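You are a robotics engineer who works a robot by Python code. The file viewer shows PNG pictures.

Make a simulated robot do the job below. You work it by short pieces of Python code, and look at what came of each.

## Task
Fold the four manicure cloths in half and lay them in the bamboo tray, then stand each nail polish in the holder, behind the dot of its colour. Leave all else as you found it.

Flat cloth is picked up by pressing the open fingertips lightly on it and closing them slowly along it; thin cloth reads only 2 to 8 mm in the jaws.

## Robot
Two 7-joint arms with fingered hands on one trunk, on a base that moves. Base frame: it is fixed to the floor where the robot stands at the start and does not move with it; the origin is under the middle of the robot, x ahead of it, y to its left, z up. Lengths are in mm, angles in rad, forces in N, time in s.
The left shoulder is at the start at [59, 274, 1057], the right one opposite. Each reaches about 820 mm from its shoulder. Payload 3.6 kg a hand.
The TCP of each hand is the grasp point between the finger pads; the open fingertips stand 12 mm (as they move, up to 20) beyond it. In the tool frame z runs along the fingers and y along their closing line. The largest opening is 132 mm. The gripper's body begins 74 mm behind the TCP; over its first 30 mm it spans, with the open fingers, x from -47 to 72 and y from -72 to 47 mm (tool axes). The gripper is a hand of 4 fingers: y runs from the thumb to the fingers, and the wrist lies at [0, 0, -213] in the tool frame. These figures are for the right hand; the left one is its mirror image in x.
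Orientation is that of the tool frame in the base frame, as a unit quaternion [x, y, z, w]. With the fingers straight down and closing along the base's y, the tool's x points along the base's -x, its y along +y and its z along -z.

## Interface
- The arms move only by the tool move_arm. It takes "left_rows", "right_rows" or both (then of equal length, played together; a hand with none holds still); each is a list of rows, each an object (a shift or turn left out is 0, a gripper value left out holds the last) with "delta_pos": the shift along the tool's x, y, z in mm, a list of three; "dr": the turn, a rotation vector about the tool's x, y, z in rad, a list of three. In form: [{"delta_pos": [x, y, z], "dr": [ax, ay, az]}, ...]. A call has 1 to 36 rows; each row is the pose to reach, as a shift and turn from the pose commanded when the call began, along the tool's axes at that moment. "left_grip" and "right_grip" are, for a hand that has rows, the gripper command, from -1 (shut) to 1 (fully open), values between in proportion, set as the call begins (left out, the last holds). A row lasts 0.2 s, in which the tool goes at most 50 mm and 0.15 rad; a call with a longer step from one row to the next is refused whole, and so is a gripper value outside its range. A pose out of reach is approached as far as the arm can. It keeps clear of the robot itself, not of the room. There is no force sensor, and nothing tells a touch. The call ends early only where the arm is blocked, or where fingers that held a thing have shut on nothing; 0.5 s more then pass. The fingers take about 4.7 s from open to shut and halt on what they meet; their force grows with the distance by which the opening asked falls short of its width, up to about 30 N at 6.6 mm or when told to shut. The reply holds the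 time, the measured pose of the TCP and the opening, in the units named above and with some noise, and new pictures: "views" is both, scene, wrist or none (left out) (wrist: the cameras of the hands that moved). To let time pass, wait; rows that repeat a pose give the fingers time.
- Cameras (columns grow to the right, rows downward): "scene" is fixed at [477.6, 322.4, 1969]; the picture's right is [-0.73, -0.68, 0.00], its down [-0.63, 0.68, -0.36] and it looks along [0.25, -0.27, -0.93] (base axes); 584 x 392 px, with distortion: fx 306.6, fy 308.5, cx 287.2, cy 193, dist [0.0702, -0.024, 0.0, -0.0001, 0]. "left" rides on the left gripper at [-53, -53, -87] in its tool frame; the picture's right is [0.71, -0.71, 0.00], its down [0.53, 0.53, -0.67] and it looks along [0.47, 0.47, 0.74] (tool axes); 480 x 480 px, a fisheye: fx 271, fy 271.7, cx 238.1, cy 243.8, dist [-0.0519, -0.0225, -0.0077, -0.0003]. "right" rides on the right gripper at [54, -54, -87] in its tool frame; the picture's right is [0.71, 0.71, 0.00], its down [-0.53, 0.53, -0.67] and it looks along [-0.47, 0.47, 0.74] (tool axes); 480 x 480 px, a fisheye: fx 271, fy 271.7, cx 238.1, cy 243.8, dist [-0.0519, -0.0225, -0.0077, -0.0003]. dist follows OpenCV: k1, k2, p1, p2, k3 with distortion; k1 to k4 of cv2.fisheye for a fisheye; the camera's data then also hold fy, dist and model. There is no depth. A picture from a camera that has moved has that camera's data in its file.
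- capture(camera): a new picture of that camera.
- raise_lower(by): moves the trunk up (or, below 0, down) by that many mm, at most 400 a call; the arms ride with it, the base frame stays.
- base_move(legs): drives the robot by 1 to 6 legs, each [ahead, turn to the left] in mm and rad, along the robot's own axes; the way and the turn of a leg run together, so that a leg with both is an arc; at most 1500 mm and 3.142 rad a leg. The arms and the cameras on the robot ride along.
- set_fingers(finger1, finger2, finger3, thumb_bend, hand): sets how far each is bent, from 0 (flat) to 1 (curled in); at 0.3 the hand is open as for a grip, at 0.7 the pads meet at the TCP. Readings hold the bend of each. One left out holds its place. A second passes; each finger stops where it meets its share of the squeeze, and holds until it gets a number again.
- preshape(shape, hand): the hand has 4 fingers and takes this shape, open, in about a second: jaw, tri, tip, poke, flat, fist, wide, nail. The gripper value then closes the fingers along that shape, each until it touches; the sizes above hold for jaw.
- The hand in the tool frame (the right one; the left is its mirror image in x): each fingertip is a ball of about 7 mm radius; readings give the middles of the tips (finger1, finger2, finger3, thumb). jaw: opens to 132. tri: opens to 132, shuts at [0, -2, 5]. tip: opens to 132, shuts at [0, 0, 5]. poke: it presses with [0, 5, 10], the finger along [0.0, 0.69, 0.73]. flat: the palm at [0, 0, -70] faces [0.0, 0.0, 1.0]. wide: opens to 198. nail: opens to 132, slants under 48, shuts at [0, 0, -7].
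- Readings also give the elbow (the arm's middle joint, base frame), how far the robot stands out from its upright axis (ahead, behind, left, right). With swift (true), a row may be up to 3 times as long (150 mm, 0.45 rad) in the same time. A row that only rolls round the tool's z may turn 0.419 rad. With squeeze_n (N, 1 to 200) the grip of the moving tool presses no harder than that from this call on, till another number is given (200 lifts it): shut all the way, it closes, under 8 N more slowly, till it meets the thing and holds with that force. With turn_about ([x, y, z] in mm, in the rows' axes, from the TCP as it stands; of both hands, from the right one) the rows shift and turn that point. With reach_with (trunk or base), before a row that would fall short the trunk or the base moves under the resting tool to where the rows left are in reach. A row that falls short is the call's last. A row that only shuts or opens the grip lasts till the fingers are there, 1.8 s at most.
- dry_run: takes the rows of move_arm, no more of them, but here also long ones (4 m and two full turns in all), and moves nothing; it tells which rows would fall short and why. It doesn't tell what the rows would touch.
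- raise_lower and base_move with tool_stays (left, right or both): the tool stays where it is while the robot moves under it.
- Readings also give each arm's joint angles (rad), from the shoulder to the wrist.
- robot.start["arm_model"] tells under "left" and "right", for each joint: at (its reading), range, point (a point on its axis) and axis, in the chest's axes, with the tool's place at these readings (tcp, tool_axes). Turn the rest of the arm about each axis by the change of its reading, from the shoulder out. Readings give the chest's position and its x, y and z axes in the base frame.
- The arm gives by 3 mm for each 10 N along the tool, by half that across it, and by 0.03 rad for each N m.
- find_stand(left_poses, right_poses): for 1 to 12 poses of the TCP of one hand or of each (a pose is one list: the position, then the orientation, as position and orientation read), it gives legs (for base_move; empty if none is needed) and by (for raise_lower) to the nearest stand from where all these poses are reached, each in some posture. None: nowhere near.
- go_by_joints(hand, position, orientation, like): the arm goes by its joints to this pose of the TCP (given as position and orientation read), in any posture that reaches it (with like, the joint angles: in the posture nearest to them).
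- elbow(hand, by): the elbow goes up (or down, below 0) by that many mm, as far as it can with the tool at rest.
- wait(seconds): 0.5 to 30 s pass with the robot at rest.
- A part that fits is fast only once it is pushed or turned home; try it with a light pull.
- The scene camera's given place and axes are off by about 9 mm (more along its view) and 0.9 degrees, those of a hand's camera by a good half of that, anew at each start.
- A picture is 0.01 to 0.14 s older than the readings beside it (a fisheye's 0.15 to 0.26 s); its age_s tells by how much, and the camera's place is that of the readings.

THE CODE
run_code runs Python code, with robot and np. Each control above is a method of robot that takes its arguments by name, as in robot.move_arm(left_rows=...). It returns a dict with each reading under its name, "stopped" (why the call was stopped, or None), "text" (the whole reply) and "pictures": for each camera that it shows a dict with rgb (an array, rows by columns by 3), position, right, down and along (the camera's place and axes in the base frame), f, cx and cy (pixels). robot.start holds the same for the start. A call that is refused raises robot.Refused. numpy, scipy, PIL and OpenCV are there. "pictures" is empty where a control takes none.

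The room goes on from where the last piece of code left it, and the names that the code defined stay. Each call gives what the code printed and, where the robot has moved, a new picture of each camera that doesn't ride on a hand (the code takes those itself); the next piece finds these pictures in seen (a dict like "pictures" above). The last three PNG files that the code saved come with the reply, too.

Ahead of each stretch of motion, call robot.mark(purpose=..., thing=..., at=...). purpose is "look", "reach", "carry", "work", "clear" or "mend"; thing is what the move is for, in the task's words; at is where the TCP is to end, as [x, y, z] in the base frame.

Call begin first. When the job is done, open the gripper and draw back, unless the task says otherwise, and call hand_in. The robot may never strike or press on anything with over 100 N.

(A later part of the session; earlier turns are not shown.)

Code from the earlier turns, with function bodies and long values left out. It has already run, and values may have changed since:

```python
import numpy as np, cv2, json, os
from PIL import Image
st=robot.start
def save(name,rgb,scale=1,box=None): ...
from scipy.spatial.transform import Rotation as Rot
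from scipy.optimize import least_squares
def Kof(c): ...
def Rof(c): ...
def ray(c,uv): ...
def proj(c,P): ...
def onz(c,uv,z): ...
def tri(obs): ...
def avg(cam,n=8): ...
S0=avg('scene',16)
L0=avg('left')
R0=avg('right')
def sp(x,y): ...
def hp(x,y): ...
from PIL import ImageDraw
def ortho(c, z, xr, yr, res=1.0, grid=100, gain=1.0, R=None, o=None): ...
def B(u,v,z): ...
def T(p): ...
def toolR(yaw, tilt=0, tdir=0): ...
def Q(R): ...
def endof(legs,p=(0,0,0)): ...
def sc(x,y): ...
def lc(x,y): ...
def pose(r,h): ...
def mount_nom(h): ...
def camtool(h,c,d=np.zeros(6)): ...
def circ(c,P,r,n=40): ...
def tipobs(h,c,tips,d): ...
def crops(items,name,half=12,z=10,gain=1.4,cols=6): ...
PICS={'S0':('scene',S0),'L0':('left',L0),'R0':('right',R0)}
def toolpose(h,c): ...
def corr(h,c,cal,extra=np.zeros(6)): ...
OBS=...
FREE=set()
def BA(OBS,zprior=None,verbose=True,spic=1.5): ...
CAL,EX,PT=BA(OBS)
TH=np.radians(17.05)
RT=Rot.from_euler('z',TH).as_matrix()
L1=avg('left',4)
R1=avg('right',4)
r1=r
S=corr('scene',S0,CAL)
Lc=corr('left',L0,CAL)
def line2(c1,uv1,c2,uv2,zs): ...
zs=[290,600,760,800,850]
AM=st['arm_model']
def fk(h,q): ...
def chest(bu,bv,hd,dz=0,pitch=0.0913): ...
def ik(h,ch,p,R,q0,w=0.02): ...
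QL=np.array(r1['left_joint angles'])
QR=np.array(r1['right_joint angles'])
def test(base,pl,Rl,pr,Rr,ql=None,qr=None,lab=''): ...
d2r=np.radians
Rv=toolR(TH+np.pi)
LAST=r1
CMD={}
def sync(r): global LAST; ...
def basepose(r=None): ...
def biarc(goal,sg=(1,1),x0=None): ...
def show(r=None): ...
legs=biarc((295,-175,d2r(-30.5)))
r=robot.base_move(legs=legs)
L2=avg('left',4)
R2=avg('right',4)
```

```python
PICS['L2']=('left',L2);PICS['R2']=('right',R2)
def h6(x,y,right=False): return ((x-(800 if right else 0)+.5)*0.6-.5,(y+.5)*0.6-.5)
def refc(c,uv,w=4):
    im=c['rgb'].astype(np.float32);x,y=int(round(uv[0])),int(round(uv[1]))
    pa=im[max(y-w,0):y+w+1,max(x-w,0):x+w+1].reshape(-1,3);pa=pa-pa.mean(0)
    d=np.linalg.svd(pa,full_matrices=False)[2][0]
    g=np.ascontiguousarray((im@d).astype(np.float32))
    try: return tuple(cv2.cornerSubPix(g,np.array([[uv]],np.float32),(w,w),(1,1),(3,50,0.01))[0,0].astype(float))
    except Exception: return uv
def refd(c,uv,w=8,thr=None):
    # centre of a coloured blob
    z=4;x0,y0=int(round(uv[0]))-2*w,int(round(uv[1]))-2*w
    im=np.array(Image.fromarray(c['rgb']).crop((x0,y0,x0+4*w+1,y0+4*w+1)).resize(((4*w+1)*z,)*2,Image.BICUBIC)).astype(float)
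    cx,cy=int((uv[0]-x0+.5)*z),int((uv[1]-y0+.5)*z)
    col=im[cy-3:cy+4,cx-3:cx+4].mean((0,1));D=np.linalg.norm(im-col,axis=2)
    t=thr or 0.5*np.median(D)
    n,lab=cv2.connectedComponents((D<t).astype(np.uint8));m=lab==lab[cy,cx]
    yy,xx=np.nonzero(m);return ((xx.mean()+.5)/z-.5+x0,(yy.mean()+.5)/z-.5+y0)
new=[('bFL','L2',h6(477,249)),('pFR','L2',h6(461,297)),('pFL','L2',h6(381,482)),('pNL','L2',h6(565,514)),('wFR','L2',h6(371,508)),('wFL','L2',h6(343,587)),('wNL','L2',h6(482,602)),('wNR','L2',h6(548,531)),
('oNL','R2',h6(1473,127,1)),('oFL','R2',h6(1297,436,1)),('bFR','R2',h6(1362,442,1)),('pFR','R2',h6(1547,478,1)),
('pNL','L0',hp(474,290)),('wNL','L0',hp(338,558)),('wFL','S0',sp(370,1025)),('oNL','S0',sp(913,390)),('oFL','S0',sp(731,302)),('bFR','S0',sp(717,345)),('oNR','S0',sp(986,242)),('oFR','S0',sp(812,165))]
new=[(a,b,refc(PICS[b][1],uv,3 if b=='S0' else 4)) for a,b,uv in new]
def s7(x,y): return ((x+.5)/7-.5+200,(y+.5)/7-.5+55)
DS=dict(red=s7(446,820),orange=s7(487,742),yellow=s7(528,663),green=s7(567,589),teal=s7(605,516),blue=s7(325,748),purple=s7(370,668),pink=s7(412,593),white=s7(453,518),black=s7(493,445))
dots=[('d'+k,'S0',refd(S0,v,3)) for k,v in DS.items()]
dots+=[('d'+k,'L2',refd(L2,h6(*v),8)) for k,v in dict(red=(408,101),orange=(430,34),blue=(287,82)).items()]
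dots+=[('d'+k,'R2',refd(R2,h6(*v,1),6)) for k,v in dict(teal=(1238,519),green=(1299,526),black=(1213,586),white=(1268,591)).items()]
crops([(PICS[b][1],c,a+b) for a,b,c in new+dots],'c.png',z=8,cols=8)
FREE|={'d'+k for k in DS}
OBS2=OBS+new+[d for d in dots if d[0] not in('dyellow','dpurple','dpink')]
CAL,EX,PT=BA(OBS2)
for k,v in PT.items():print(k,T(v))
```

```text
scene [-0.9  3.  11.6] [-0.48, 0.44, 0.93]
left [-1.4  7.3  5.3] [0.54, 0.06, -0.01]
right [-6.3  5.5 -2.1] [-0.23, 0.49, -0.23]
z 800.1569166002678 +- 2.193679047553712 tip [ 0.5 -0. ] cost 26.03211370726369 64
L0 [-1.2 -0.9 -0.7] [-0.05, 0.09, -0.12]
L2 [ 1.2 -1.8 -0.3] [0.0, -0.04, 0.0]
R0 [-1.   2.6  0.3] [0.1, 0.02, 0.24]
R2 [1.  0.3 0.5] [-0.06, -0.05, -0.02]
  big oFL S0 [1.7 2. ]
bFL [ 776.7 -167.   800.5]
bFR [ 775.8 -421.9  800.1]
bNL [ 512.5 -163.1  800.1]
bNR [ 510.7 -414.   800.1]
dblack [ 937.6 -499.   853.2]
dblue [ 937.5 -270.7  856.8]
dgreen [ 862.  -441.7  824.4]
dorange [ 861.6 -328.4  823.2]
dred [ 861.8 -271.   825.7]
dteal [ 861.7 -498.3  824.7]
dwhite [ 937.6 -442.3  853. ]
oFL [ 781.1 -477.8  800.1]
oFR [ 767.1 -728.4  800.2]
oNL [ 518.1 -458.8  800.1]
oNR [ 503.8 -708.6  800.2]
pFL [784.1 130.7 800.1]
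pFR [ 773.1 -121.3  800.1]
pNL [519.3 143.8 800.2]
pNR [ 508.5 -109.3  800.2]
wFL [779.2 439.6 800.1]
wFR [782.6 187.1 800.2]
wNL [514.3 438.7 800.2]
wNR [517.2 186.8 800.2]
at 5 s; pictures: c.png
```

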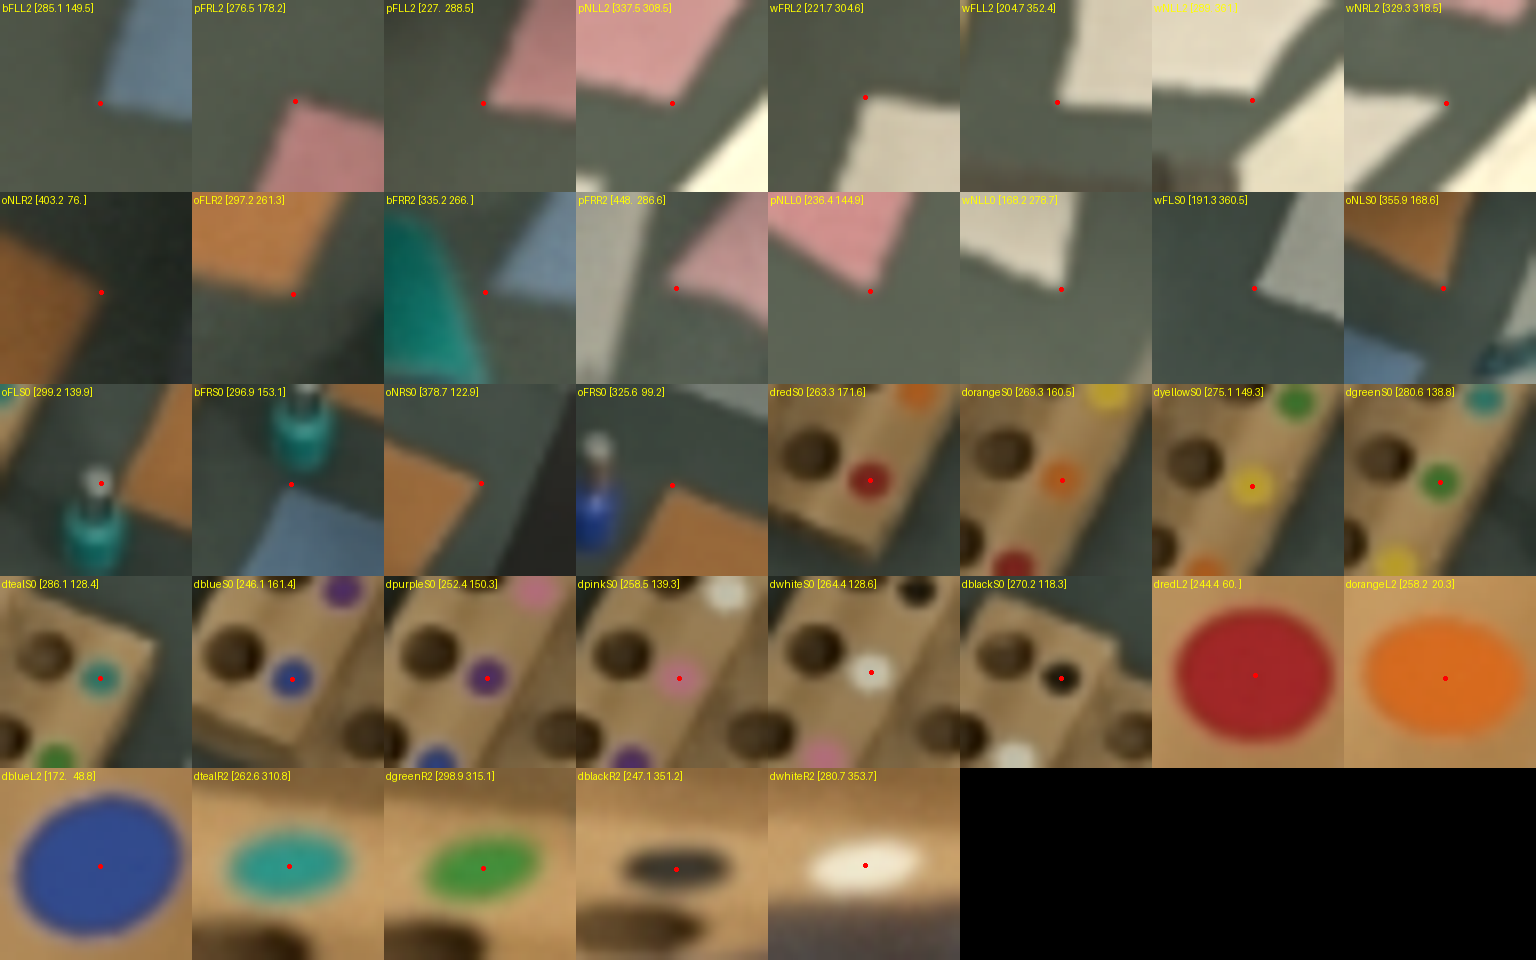

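```python
from scipy.spatial.transform import Slerp
def spline_pts(P,m=60,rnd=0.45):
    # polyline with rounded corners; returns parameter samples s in [0,n-1] as blend weights over the waypoints
    n=len(P);W=[]
    E=np.eye(n)
    if n==2: return np.array([E[0]*(1-t)+E[1]*t for t in np.linspace(0,1,m)])
    cur=E[0]
    for i in range(1,n-1):
        k=rnd[i-1] if hasattr(rnd,'__len__') else (rnd,rnd)
        a=E[i]+(E[i-1]-E[i])*k[0];b=E[i]+(E[i+1]-E[i])*k[1]
        W+=[cur*(1-t)+a*t for t in np.linspace(0,1,m,endpoint=False)]
        W+=[a*(1-t)**2+2*t*(1-t)*E[i]+b*t*t for t in np.linspace(0,1,m,endpoint=False)]
        cur=b
    W+=[cur*(1-t)+E[-1]*t for t in np.linspace(0,1,m)]
    return np.array(W)
def blend(wps,W):
    P=W@np.array([w[0] for w in wps])
    q=[Rot.from_matrix(w[1]).as_quat() for w in wps]
    for i in range(1,len(q)):
        if q[i]@q[i-1]<0:q[i]=-q[i]
    Qs=W@np.array(q);return P,Rot.from_quat(Qs/np.linalg.norm(Qs,axis=1)[:,None])
def plan(way,v=42,w=0.125,rnd=0.45,nmin=2,ease=(3,3),start=None):
    hs=list(way);wp={h:[(start or CMD)[h]]+list(way[h]) for h in hs}
    W=spline_pts(wp[hs[0]],rnd=rnd);cost=np.zeros(len(W)-1)
    for h in hs:
        P,R=blend(wp[h],W)
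        cost=np.maximum(cost,np.maximum(np.linalg.norm(np.diff(P,axis=0),axis=1)/v,(R[:-1].inv()*R[1:]).magnitude()/w))
    c=np.r_[0,np.cumsum(cost+1e-9)]
    n=max(nmin,1)
    while True:
        i=np.arange(n);sp_=np.minimum(1,np.minimum((i+1)/(ease[0]+1e-9) if ease[0] else 9,(n-i)/(ease[1]+1e-9) if ease[1] else 9)*np.ones(n))
        if sp_.sum()>=c[-1]:break
        n+=1
    s=np.cumsum(sp_)/sp_.sum()*c[-1]
    Ws=np.stack([np.interp(s,c,W[:,j]) for j in range(W.shape[1])],1)
    out={}
    for h in hs:
        P,R=blend(wp[h],Ws);out[h]=list(zip(P,R.as_matrix()))
    return out
def torows(h,poses):
    p0,R0_=CMD[h]
    return [{'delta_pos':[float(x) for x in (p-p0)@R0_],'dr':[float(x) for x in Rot.from_matrix(R0_.T@R).as_rotvec()]} for p,R in poses]
def dry(pl):
    kw={h+'_rows':torows(h,pl[h]) for h in pl};r=robot.dry_run(**kw);print('dry',len(list(pl.values())[0]),r['text'].split('\n')[0:2] if 'every row' not in r['text'] else 'ok');return 'every row is in reach' in r['text']
def run(pl,grip=None,quiet=False,**kw):
    global LAST
    a={h+'_rows':torows(h,pl[h]) for h in pl}
    if grip is not None:
        for h in pl:
            g=grip[h] if isinstance(grip,dict) else grip
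            if g is not None:a[h+'_grip']=float(g)
    r=robot.move_arm(**a,**kw);LAST=r
    for h in pl:
        CMD[h]=pl[h][-1]
        if r['stopped'] or np.linalg.norm(pose(r,h)[0]-CMD[h][0])>12: print('!! resync',h,T(CMD[h][0]-pose(r,h)[0]));CMD[h]=pose(r,h)
    if not quiet: show(r)
    extra=[l for l in r['text'].split('\n') if not any(l.startswith(k) for k in('time_s','left_','right_','trunk travel','robot x','stands out','chest '))]
    if extra: print('  note:',extra)
    return r
def G(wd): return wd/66.-1
def fl(p): return [float(x) for x in p]
def snap(name='h.png',n=3,hands=('left','right')):
    cs=[avg(h,n) for h in hands]
    im=Image.fromarray(np.hstack([c['rgb'] for c in cs]));k=800 if len(cs)==2 else 960
    im.resize((k*len(cs),k),Image.LANCZOS).save(name);return cs
def pinchposes(c,yaw,z,Sx=212,stag=d2r(5),tilt=0):
    # c: centre (u,v); yaw: direction of the cloth's depth axis in table frame
    d=np.array([-np.sin(yaw),np.cos(yaw)])
    return {'left':(B(*(np.array(c)+d*Sx/2),z),toolR(TH+yaw+stag+np.pi,tilt,TH+yaw)),'right':(B(*(np.array(c)-d*Sx/2),z),toolR(TH+yaw+stag,tilt,TH+yaw))}
OC=(643.5,-597);OY=d2r(-3.5)
A=pinchposes(OC,OY,900);Bp=pinchposes(OC,OY,855)
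way={'left':[(B(668,-455,955),A['left'][1]),Bp['left']],'right':[(B(636,-712,915),A['right'][1]),Bp['right']]}
pl=plan(way)
print([int(np.linalg.norm(a[0]-b[0])) for a,b in zip(pl['left'],pl['right'])])
ok=dry(pl)
z=pinchposes(OC,OY,812);hi=pinchposes(OC,OY,1000)
dry({h:pl[h]+[z[h],hi[h]] for h in pl})
```

```text
[452, 442, 429, 416, 404, 392, 381, 370, 360, 349, 339, 329, 318, 307, 295, 282, 268, 250, 230, 217, 211]
dry 21 ok
dry 23 ["left hand would fall short: row 23 (row 23: the arm would meet the robot's body; short by 22.0 mm and 0.0 rad; the last pose is in reach with the trunk moved by 100.0 mm; with reach_with the robot looks for a place from which the rows are in reach)", 'left fingertips at the last pose, as now bent (base frame): [[734.0, -188.0, 1012.0], [696.0, -302.0, 997.0], [795.0, -370.0, 1012.0], [834.0, -256.0, 996.0]]']
at 5 s; pictures: scene
```

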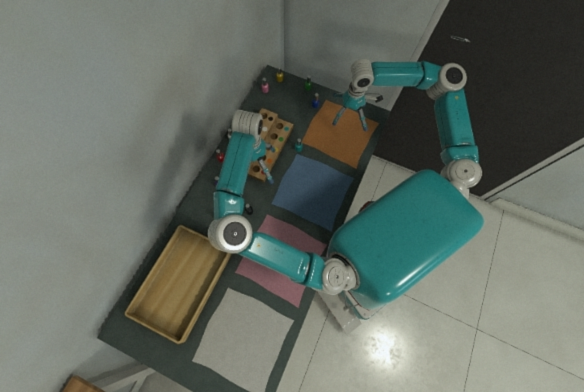

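```python
robot.mark(purpose='reach',thing='orange manicure cloth',at=fl(B(*OC,817)))
r=run(pl,grip=G(66))
L3,R3=snap();r3=r
```

```text
t 10.6 stopped None base [ 298.2 -175.4  -30.2] chest z 1029.1 0.0894
  left [ 649.5 -490.6  856.6] cmd-meas [ 0.5 -0.6 -1.6] z [-0.003, -0.002, -1.0] yaw -178.8 w 65.9 bend [0.06, 0.5, 0.06, 0.5] tips [[-96.2, -0.4, -8.9], [-0.1, 39.1, 5.0], [96.4, -0.6, -9.1], [0.4, -40.4, 5.0]] q [2.02, 0.14, -1.68, 1.07, -1.07, 1.32, 1.78] elb [ 675.9 -207.3 1130. ]
  right [ 637.4 -702.6  856.4] cmd-meas [-0.4 -0.2 -1.4] z [-0.002, -0.004, -1.0] yaw 1.6 w 66.2 bend [0.11, 0.5, 0.09, 0.5] tips [[89.6, 0.1, -3.4], [-0.4, 40.0, 5.0], [-91.8, 0.0, -5.8], [-0.4, -40.2, 4.9]] q [1.56, 1.02, -1.35, 1.41, 1.7, -1.52, 0.16] elb [ 348.6 -725.1 1081.9]
  note: ["left joints allow a turn about the tool's z of: [4.712, 0.0]", "right joints allow a turn about the tool's z of: [2.793, -3.142]"]
at 11 s; pictures: scene, h.png
```

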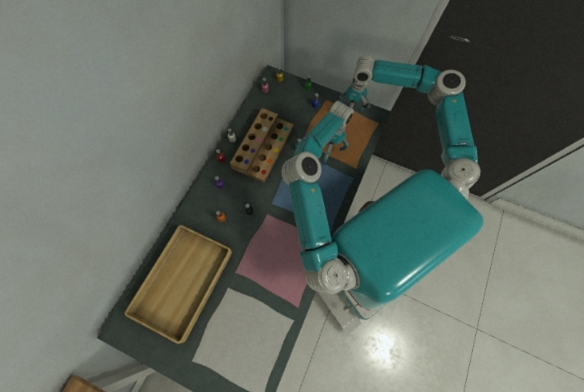

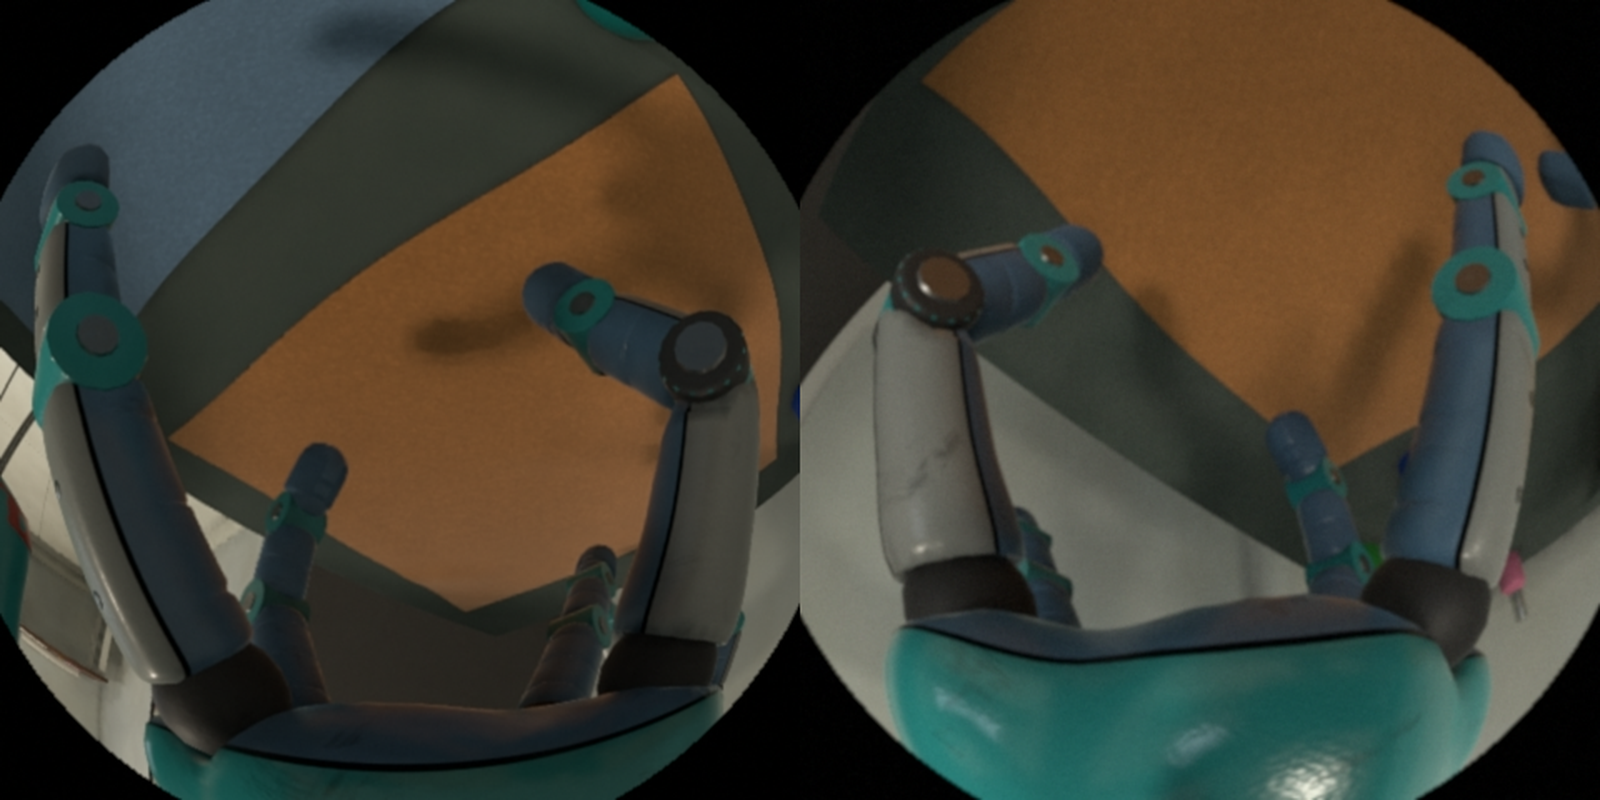

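```python
PICS['L3']=('left',L3);PICS['R3']=('right',R3)
new3=[('oFL','L3',h6(678,73)),('oNL','L3',h6(169,438)),('oNR','L3',h6(468,611)),('oNR','R3',h6(922,80,1))]
new3=[(a,b,refc(PICS[b][1],uv,4)) for a,b,uv in new3]
OBS3=[o for o in OBS2 if o[:2]!=('oFL','S0')]+new3
CAL,EX,PT=BA(OBS3)
for k in('oFL','oFR','oNL','oNR'):print(k,T(PT[k]))
def tipcheck(items,name='t.png'):
    ts=[]
    for h,c,P in items:
        ct=camtool(h,c,CAL[h]);P=np.array(P,float);uv=proj(ct,P)[0];x0,y0=int(uv[0])-30,int(uv[1])-30
        im=Image.fromarray(np.clip(c['rgb']*1.6,0,255).astype(np.uint8)).crop((x0,y0,x0+60,y0+60)).resize((300,300),Image.BICUBIC)
        d=ImageDraw.Draw(im); d.line([tuple((q-[x0,y0]+.5)*5) for q in circ(ct,P,7)],fill='yellow'); d.text((2,2),f'{h} {uv}',fill='red');ts.append(np.array(im))
    Image.fromarray(np.hstack(ts)).save(name)
tipcheck([('left',L3,r3['left_fingertips'][i]) for i in(1,3)]+[('right',R3,r3['right_fingertips'][i]) for i in(1,3)])
ims=[]
for n in('L3','R3'):
    h,c=PICS[n];im=ortho(corr(h,c,CAL),CAL['z'],(470,820),(-780,-420),0.5,50,1.4,RT,np.zeros(3));d=ImageDraw.Draw(im)
    for hh in('left','right'):
        p,R=pose(r3,hh)
        for i in(1,3):
            q=T(p+R@r3[hh+'_fingertips'][i]);x,y=(-420-q[1])/.5,(820-q[0])/.5;d.ellipse([x-14,y-14,x+14,y+14],outline='cyan')
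    ims.append(np.array(im))
Image.fromarray(np.hstack(ims)).save('o.png')
```

```text
scene [-1.4  4.7 11.5] [-0.39, 0.45, 0.85]
left [-1.1  7.5  6. ] [0.47, 0.05, -0.04]
right [-6.5  5.4 -1.5] [-0.39, 0.58, -0.18]
z 801.7475327621247 +- 1.9119267625260108 tip [ 0.  -0.1] cost 22.045988883365816 70
L0 [-0.7 -1.2 -0. ] [-0.06, 0.04, -0.12]
L2 [ 1.1 -1.5  0.1] [0.03, -0.02, 0.04]
L3 [-1.  -0.6 -2.6] [-0.02, 0.01, -0.02]
R0 [-0.6  2.9  0.9] [0.11, 0.01, 0.24]
R2 [0.7 0.6 1.3] [-0.05, -0.05, -0.02]
R3 [ 0.6  0.1 -0.3] [0.0, -0.02, 0.0]
oFL [ 781.  -476.9  801.7]
oFR [ 768.5 -728.3  801.7]
oNL [ 518.5 -458.7  801.8]
oNR [ 504.1 -708.9  801.8]
at 11 s; pictures: t.png, o.png
```

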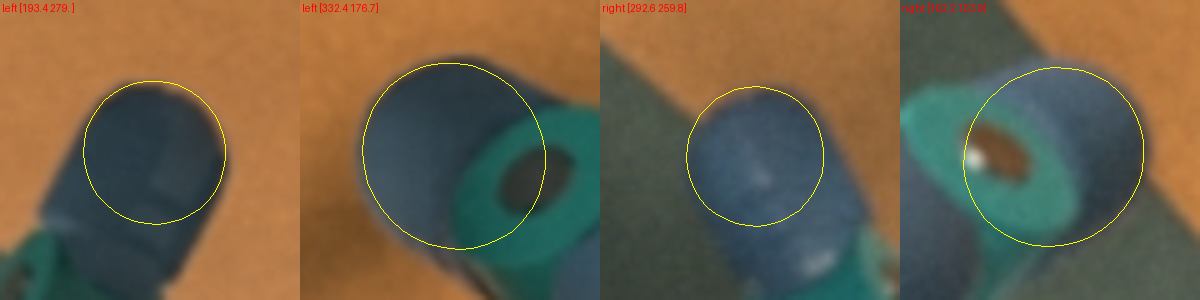

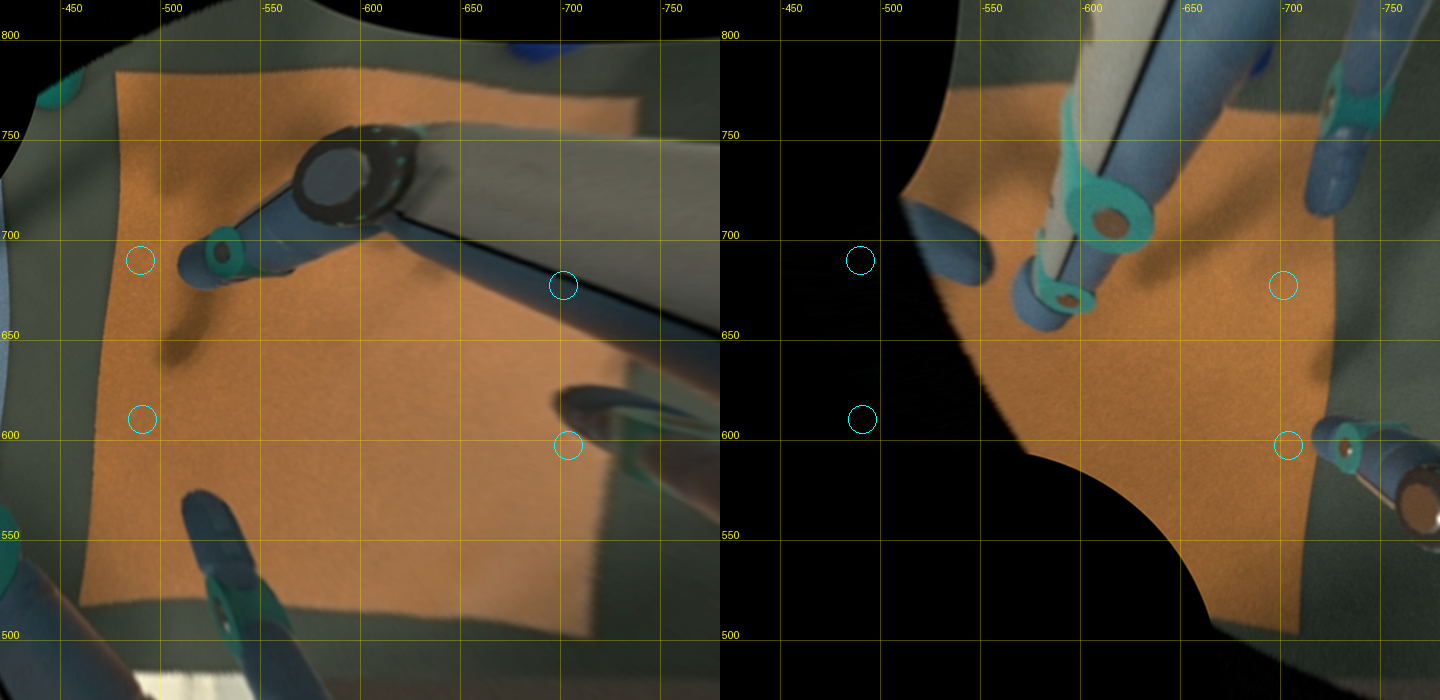

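```python
z=pinchposes(OC,OY,812,Sx=206)
z['left'][0][2]=813.3;z['right'][0][2]=811
pl=plan({h:[z[h]] for h in z},v=14,ease=(2,4));dry(pl)
r=run(pl)
L4,R4=snap();r4=r
```

```text
dry 6 ok
t 12.1 stopped None base [ 298.2 -175.4  -30.2] chest z 1030.2 0.0885
  left [ 649.5 -493.7  816.7] cmd-meas [ 0.3 -0.5 -3.4] z [-0.003, -0.002, -1.0] yaw -178.8 w 66.2 bend [0.06, 0.5, 0.06, 0.5] tips [[-96.2, -0.4, -8.9], [-0.1, 39.1, 5.0], [96.4, -0.6, -9.1], [0.4, -40.4, 5.0]] q [1.94, 0.1, -1.69, 1.04, -1.14, 1.28, 1.79] elb [ 677.1 -214.1 1101.9]
  right [ 637.  -699.1  812.5] cmd-meas [ 0.2 -0.7 -1.5] z [-0.005, -0.004, -1.0] yaw 1.6 w 66.2 bend [0.11, 0.5, 0.09, 0.5] tips [[89.6, 0.1, -3.4], [-0.4, 40.0, 5.0], [-91.8, 0.0, -5.8], [-0.4, -40.2, 4.9]] q [1.49, 0.99, -1.36, 1.42, 1.65, -1.45, 0.17] elb [ 350.8 -725.6 1060. ]
  note: ["left joints allow a turn about the tool's z of: [4.712, 0.0]", "right joints allow a turn about the tool's z of: [2.793, -3.142]"]
at 12 s; pictures: scene, h.png
```

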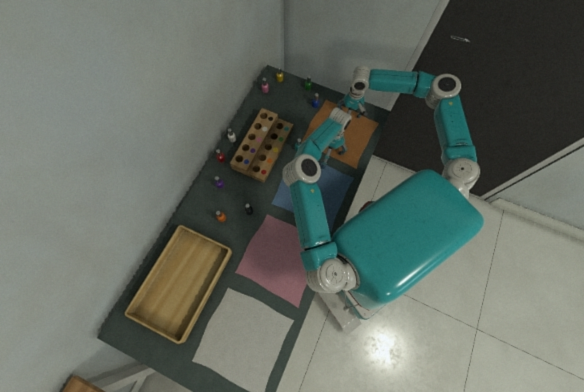

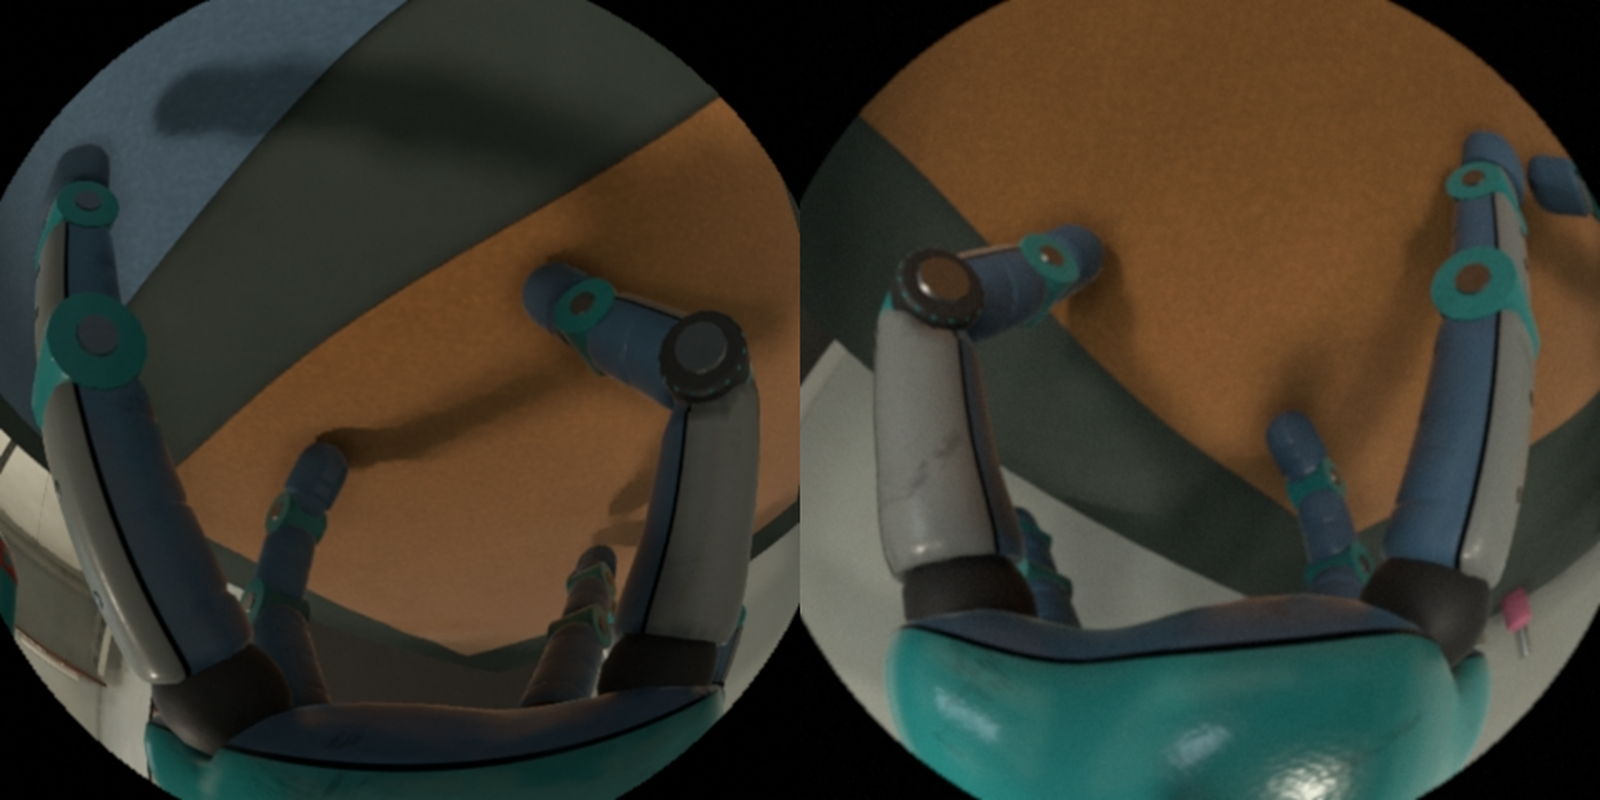

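```python
p,R=CMD['right']
r=run({'right':[(p+[0,0,-1.5],R),(p+[0,0,-2.5],R)]})
```

```text
t 12.7 stopped None base [ 298.2 -175.4  -30.2] chest z 1030.2 0.0882
  left [ 649.7 -493.6  817. ] cmd-meas [ 0.1 -0.6 -3.7] z [-0.002, -0.001, -1.0] yaw -178.7 w 65.6 bend [0.06, 0.5, 0.06, 0.5] tips [[-96.2, -0.4, -8.9], [0.8, 40.2, 4.6], [96.4, -0.6, -9.1], [0.1, -39.5, 4.8]] q [1.94, 0.1, -1.69, 1.04, -1.15, 1.28, 1.79] elb [ 677.1 -214.1 1101.9]
  right [ 637.1 -699.2  812. ] cmd-meas [ 0.1 -0.6 -3.5] z [0.002, -0.003, -1.0] yaw 1.7 w 66.6 bend [0.11, 0.5, 0.09, 0.5] tips [[89.6, 0.1, -3.4], [-0.4, 40.0, 5.0], [-91.8, 0.0, -5.8], [-0.4, -40.2, 4.9]] q [1.49, 0.99, -1.36, 1.42, 1.65, -1.44, 0.17] elb [ 350.1 -726.6 1060.1]
  note: ["right joints allow a turn about the tool's z of: [2.793, -3.142]"]
at 13 s; pictures: scene
```

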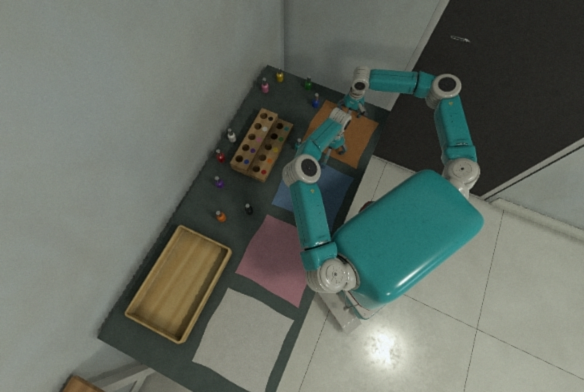

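```python
robot.mark(purpose='work',thing='orange manicure cloth',at=fl(B(*OC,814)))
r=run({h:[CMD[h]]*2 for h in CMD},grip=-1)
L5,R5=snap()
```

```text
!! resync left [ 0.7 -0.3 -0.9]
!! resync right [-0.  -0.  -1.4]
t 14.5 stopped stopped in row 1 (right hand): the held thing left the tool; the commanded pose is now the measured one base [ 298.2 -175.4  -30.2] chest z 1030.0 0.0889
  left [ 649.1 -493.9  814.2] cmd-meas [0. 0. 0.] z [-0.003, 0.0, -1.0] yaw -178.7 w 35.2 bend [0.1, 0.81, 0.1, 0.6] tips [[-91.7, 0.3, -6.0], [0.2, -2.7, -13.6], [91.6, -0.2, -6.3], [-0.2, -11.7, -4.0]] q [1.94, 0.1, -1.69, 1.04, -1.15, 1.28, 1.79] elb [ 677.2 -213.8 1101.1]
  right [ 637.2 -699.8  809.9] cmd-meas [0. 0. 0.] z [-0.005, -0.004, -1.0] yaw 1.6 w 25.3 bend [0.09, 0.72, 0.1, 0.63] tips [[91.7, -0.3, -5.8], [-0.7, 8.8, -0.6], [-91.8, 0.0, -5.8], [-0.4, -12.1, 1.0]] q [1.49, 0.99, -1.36, 1.41, 1.64, -1.45, 0.17] elb [ 350.4 -726.6 1059.2]
  note: ["left joints allow a turn about the tool's z of: [4.712, 0.0]", "right joints allow a turn about the tool's z of: [2.793, -3.142]", 'stopped in row 1 (right hand): the held thing left the tool; the commanded pose is now the measured one']
at 15 s; pictures: scene, h.png
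```

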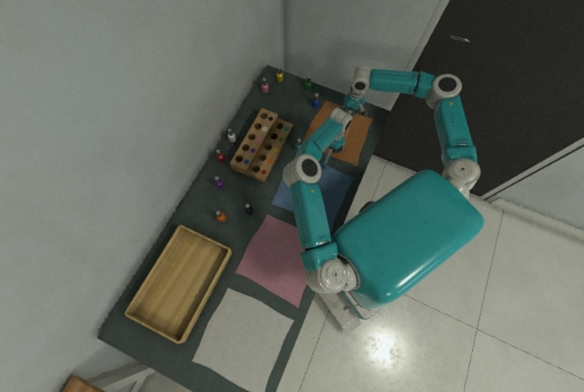

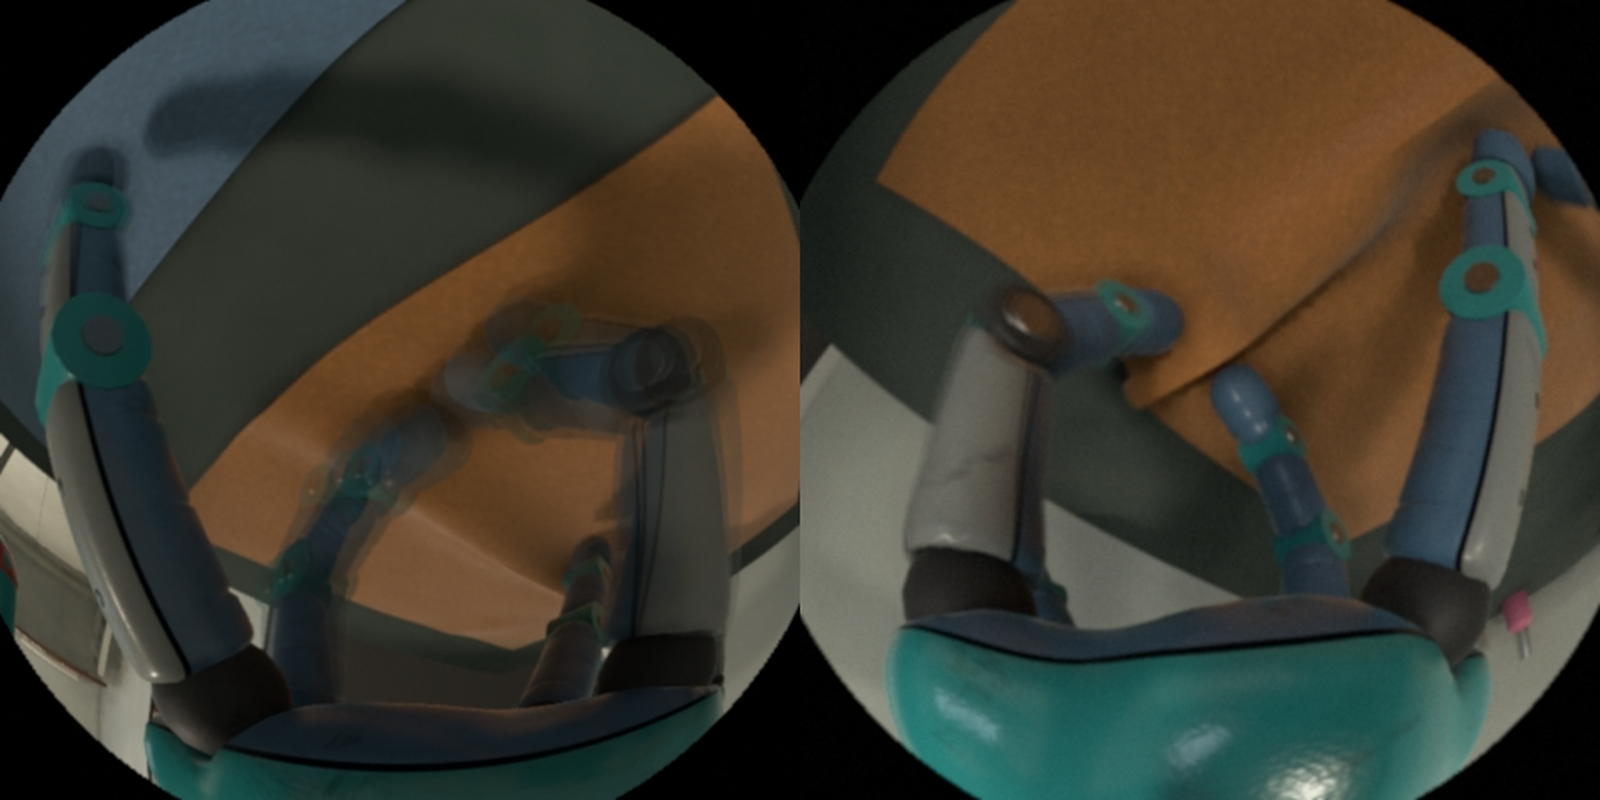

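```python
r=robot.wait(seconds=0.5);LAST=r;show(r)
L5,R5=snap(n=1)
S5=avg('scene',6)
ortho(corr('scene',S5,CAL),CAL['z'],(450,900),(-850,-350),0.6,50,1.4,RT,np.zeros(3)).save('o.png')
```

```text
t 17.5 stopped None base [ 298.2 -175.4  -30.2] chest z 1030.1 0.0879
  left [ 648.  -494.3  817.4] cmd-meas [ 1.1  0.4 -3.2] z [-0.006, -0.002, -1.0] yaw -178.8 w 19.2 bend [0.05, 0.67, 0.05, 0.6] tips [[-96.6, 0.1, -9.0], [0.7, 10.4, 6.4], [95.3, -0.2, -8.7], [-0.1, -23.1, 4.9]] q [1.94, 0.1, -1.68, 1.04, -1.14, 1.28, 1.79] elb [ 677.  -213.9 1102.1]
  right [ 637.7 -699.4  813.2] cmd-meas [-0.4 -0.4 -3.3] z [0.001, -0.004, -1.0] yaw 1.6 w 0.0 bend [0.2, 0.71, 0.25, 0.68] tips [[81.7, 0.3, 2.3], [-0.1, 4.9, 6.2], [-78.3, 0.0, 2.9], [0.0, -5.6, 3.8]] q [1.49, 0.99, -1.36, 1.41, 1.65, -1.45, 0.17] elb [ 350.1 -726.5 1060. ]
at 17 s; pictures: scene, h.png, o.png
```

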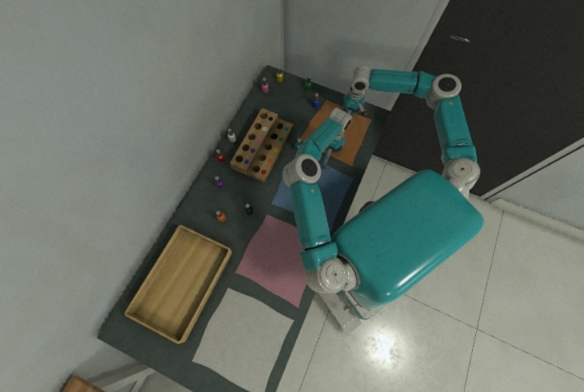

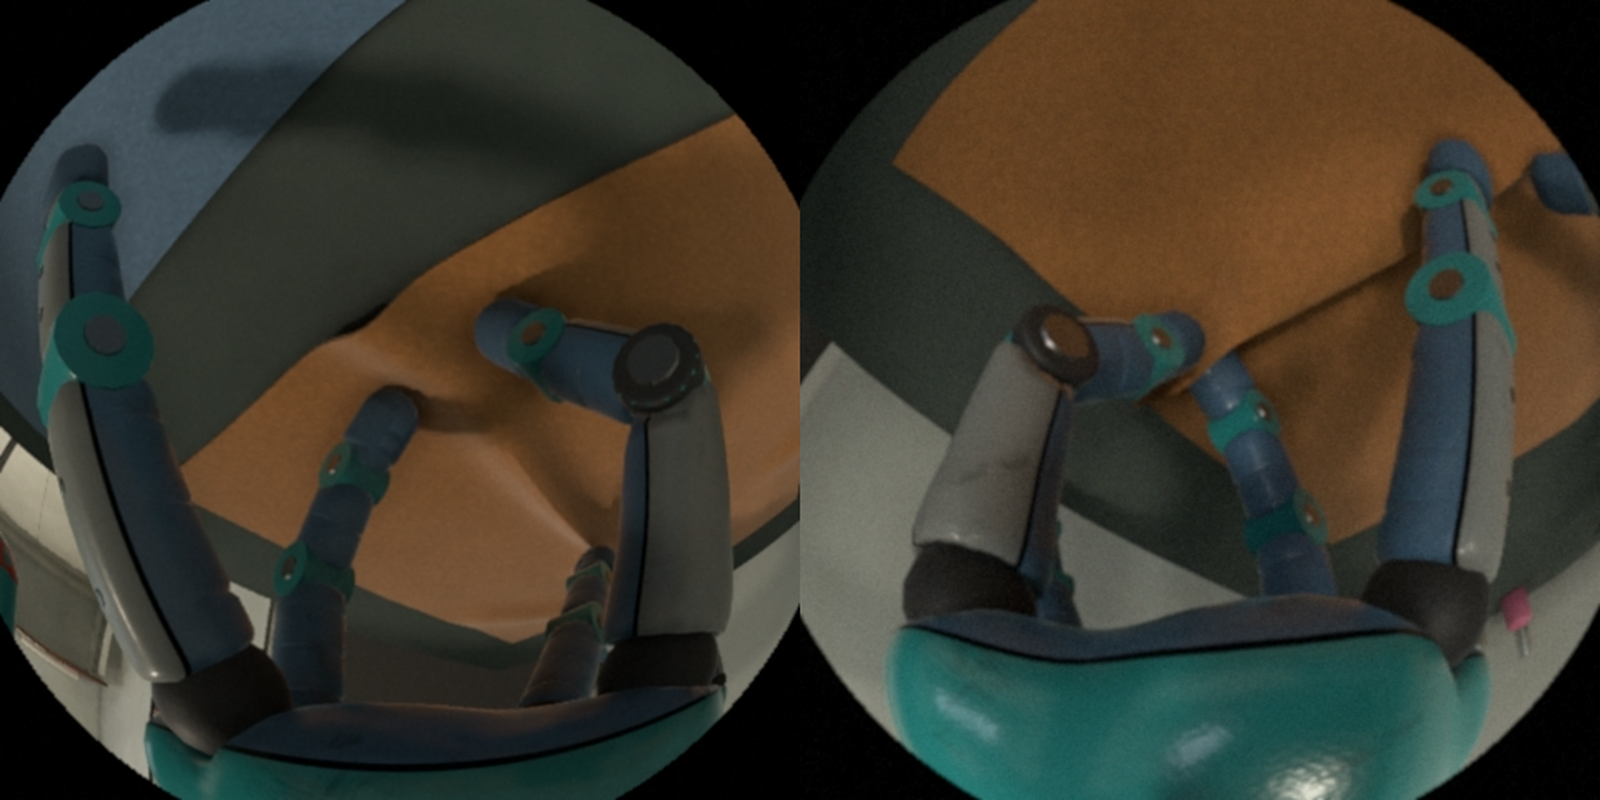

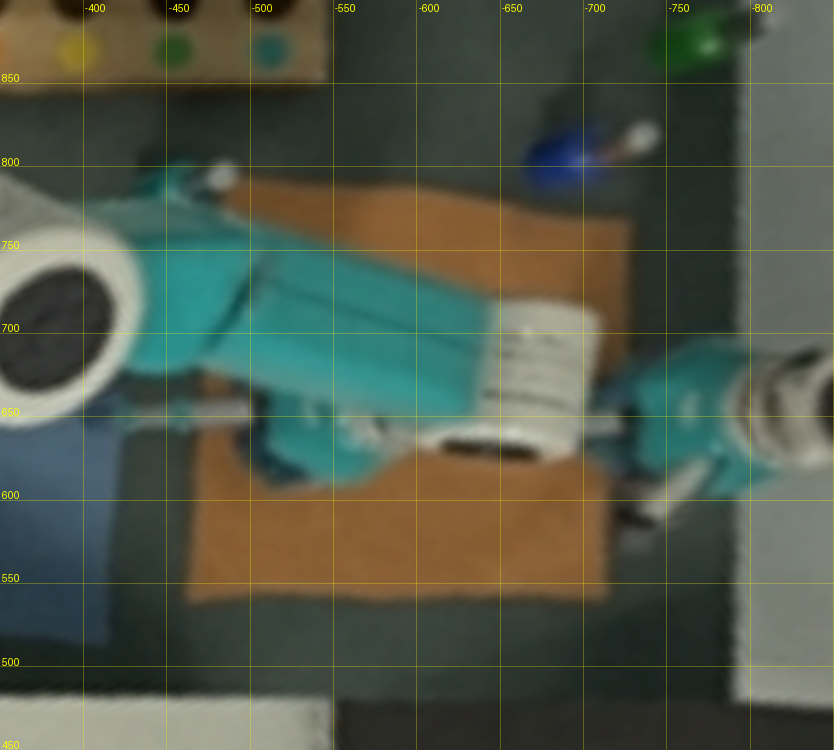

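```python
robot.mark(purpose='mend',thing='orange manicure cloth',at=fl(B(658,-597,825)))
pl={}
for h,du in(('left',12),('right',12)):
    p,R=CMD[h];pl[h]=[(p+B(0,0,3),R),(p+B(0,0,5),R),(p+B(0,0,8),R),(p+B(0,0,11),R),(p+B(du*.2,0,14),R),(p+B(du*.5,0,15),R),(p+B(du*.8,0,15),R),(p+B(du,0,15),R)]
r=run(pl,grip=G(52))
L6,R6=snap(n=1)
def clothviews(cs,r,ur,vr,res=0.5,name='o.png',z=None):
    ims=[]
    for h,c in cs:
        im=ortho(corr(h,c,CAL),z or CAL['z'],ur,vr,res,50,1.4,RT,np.zeros(3));d=ImageDraw.Draw(im)
        for hh in('left','right'):
            p,R=pose(r,hh)
            for i in(1,3):
                q=T(p+R@r[hh+'_fingertips'][i]);x,y=(vr[1]-q[1])/res,(ur[1]-q[0])/res;k=7/res;d.ellipse([x-k,y-k,x+k,y+k],outline='cyan')
        ims.append(np.array(im))
    Image.fromarray(np.hstack(ims)).save(name)
clothviews([('scene',avg('scene',6)),('left',L6),('right',R6)],r,(480,820),(-760,-440),0.6)
```

```text
t 19.7 stopped None base [ 298.2 -175.4  -30.2] chest z 1030.1 0.0888
  left [ 661.1 -494.   829.3] cmd-meas [-0.   0.  -0.1] z [-0.003, 0.0, -1.0] yaw -178.7 w 53.1 bend [0.05, 0.54, 0.05, 0.54] tips [[-96.6, 0.1, -9.0], [-0.1, 33.0, 4.3], [95.3, -0.2, -8.7], [0.0, -32.9, 6.1]] q [1.95, 0.11, -1.68, 1.02, -1.13, 1.31, 1.75] elb [ 679.9 -211.7 1106.9]
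  right [ 649.2 -700.   825.1] cmd-meas [ 0.   0.2 -0.2] z [-0.002, -0.004, -1.0] yaw 1.5 w 53.1 bend [0.06, 0.54, 0.05, 0.54] tips [[94.9, 0.6, -7.9], [-0.8, 32.9, 4.8], [-96.0, -0.7, -9.8], [-0.4, -32.9, 5.1]] q [1.52, 0.96, -1.35, 1.36, 1.66, -1.48, 0.15] elb [ 361.5 -720.8 1064. ]
  note: ["left joints allow a turn about the tool's z of: [4.712, -0.349]", "right joints allow a turn about the tool's z of: [2.793, -3.142]"]
at 20 s; pictures: scene, h.png, o.png
```

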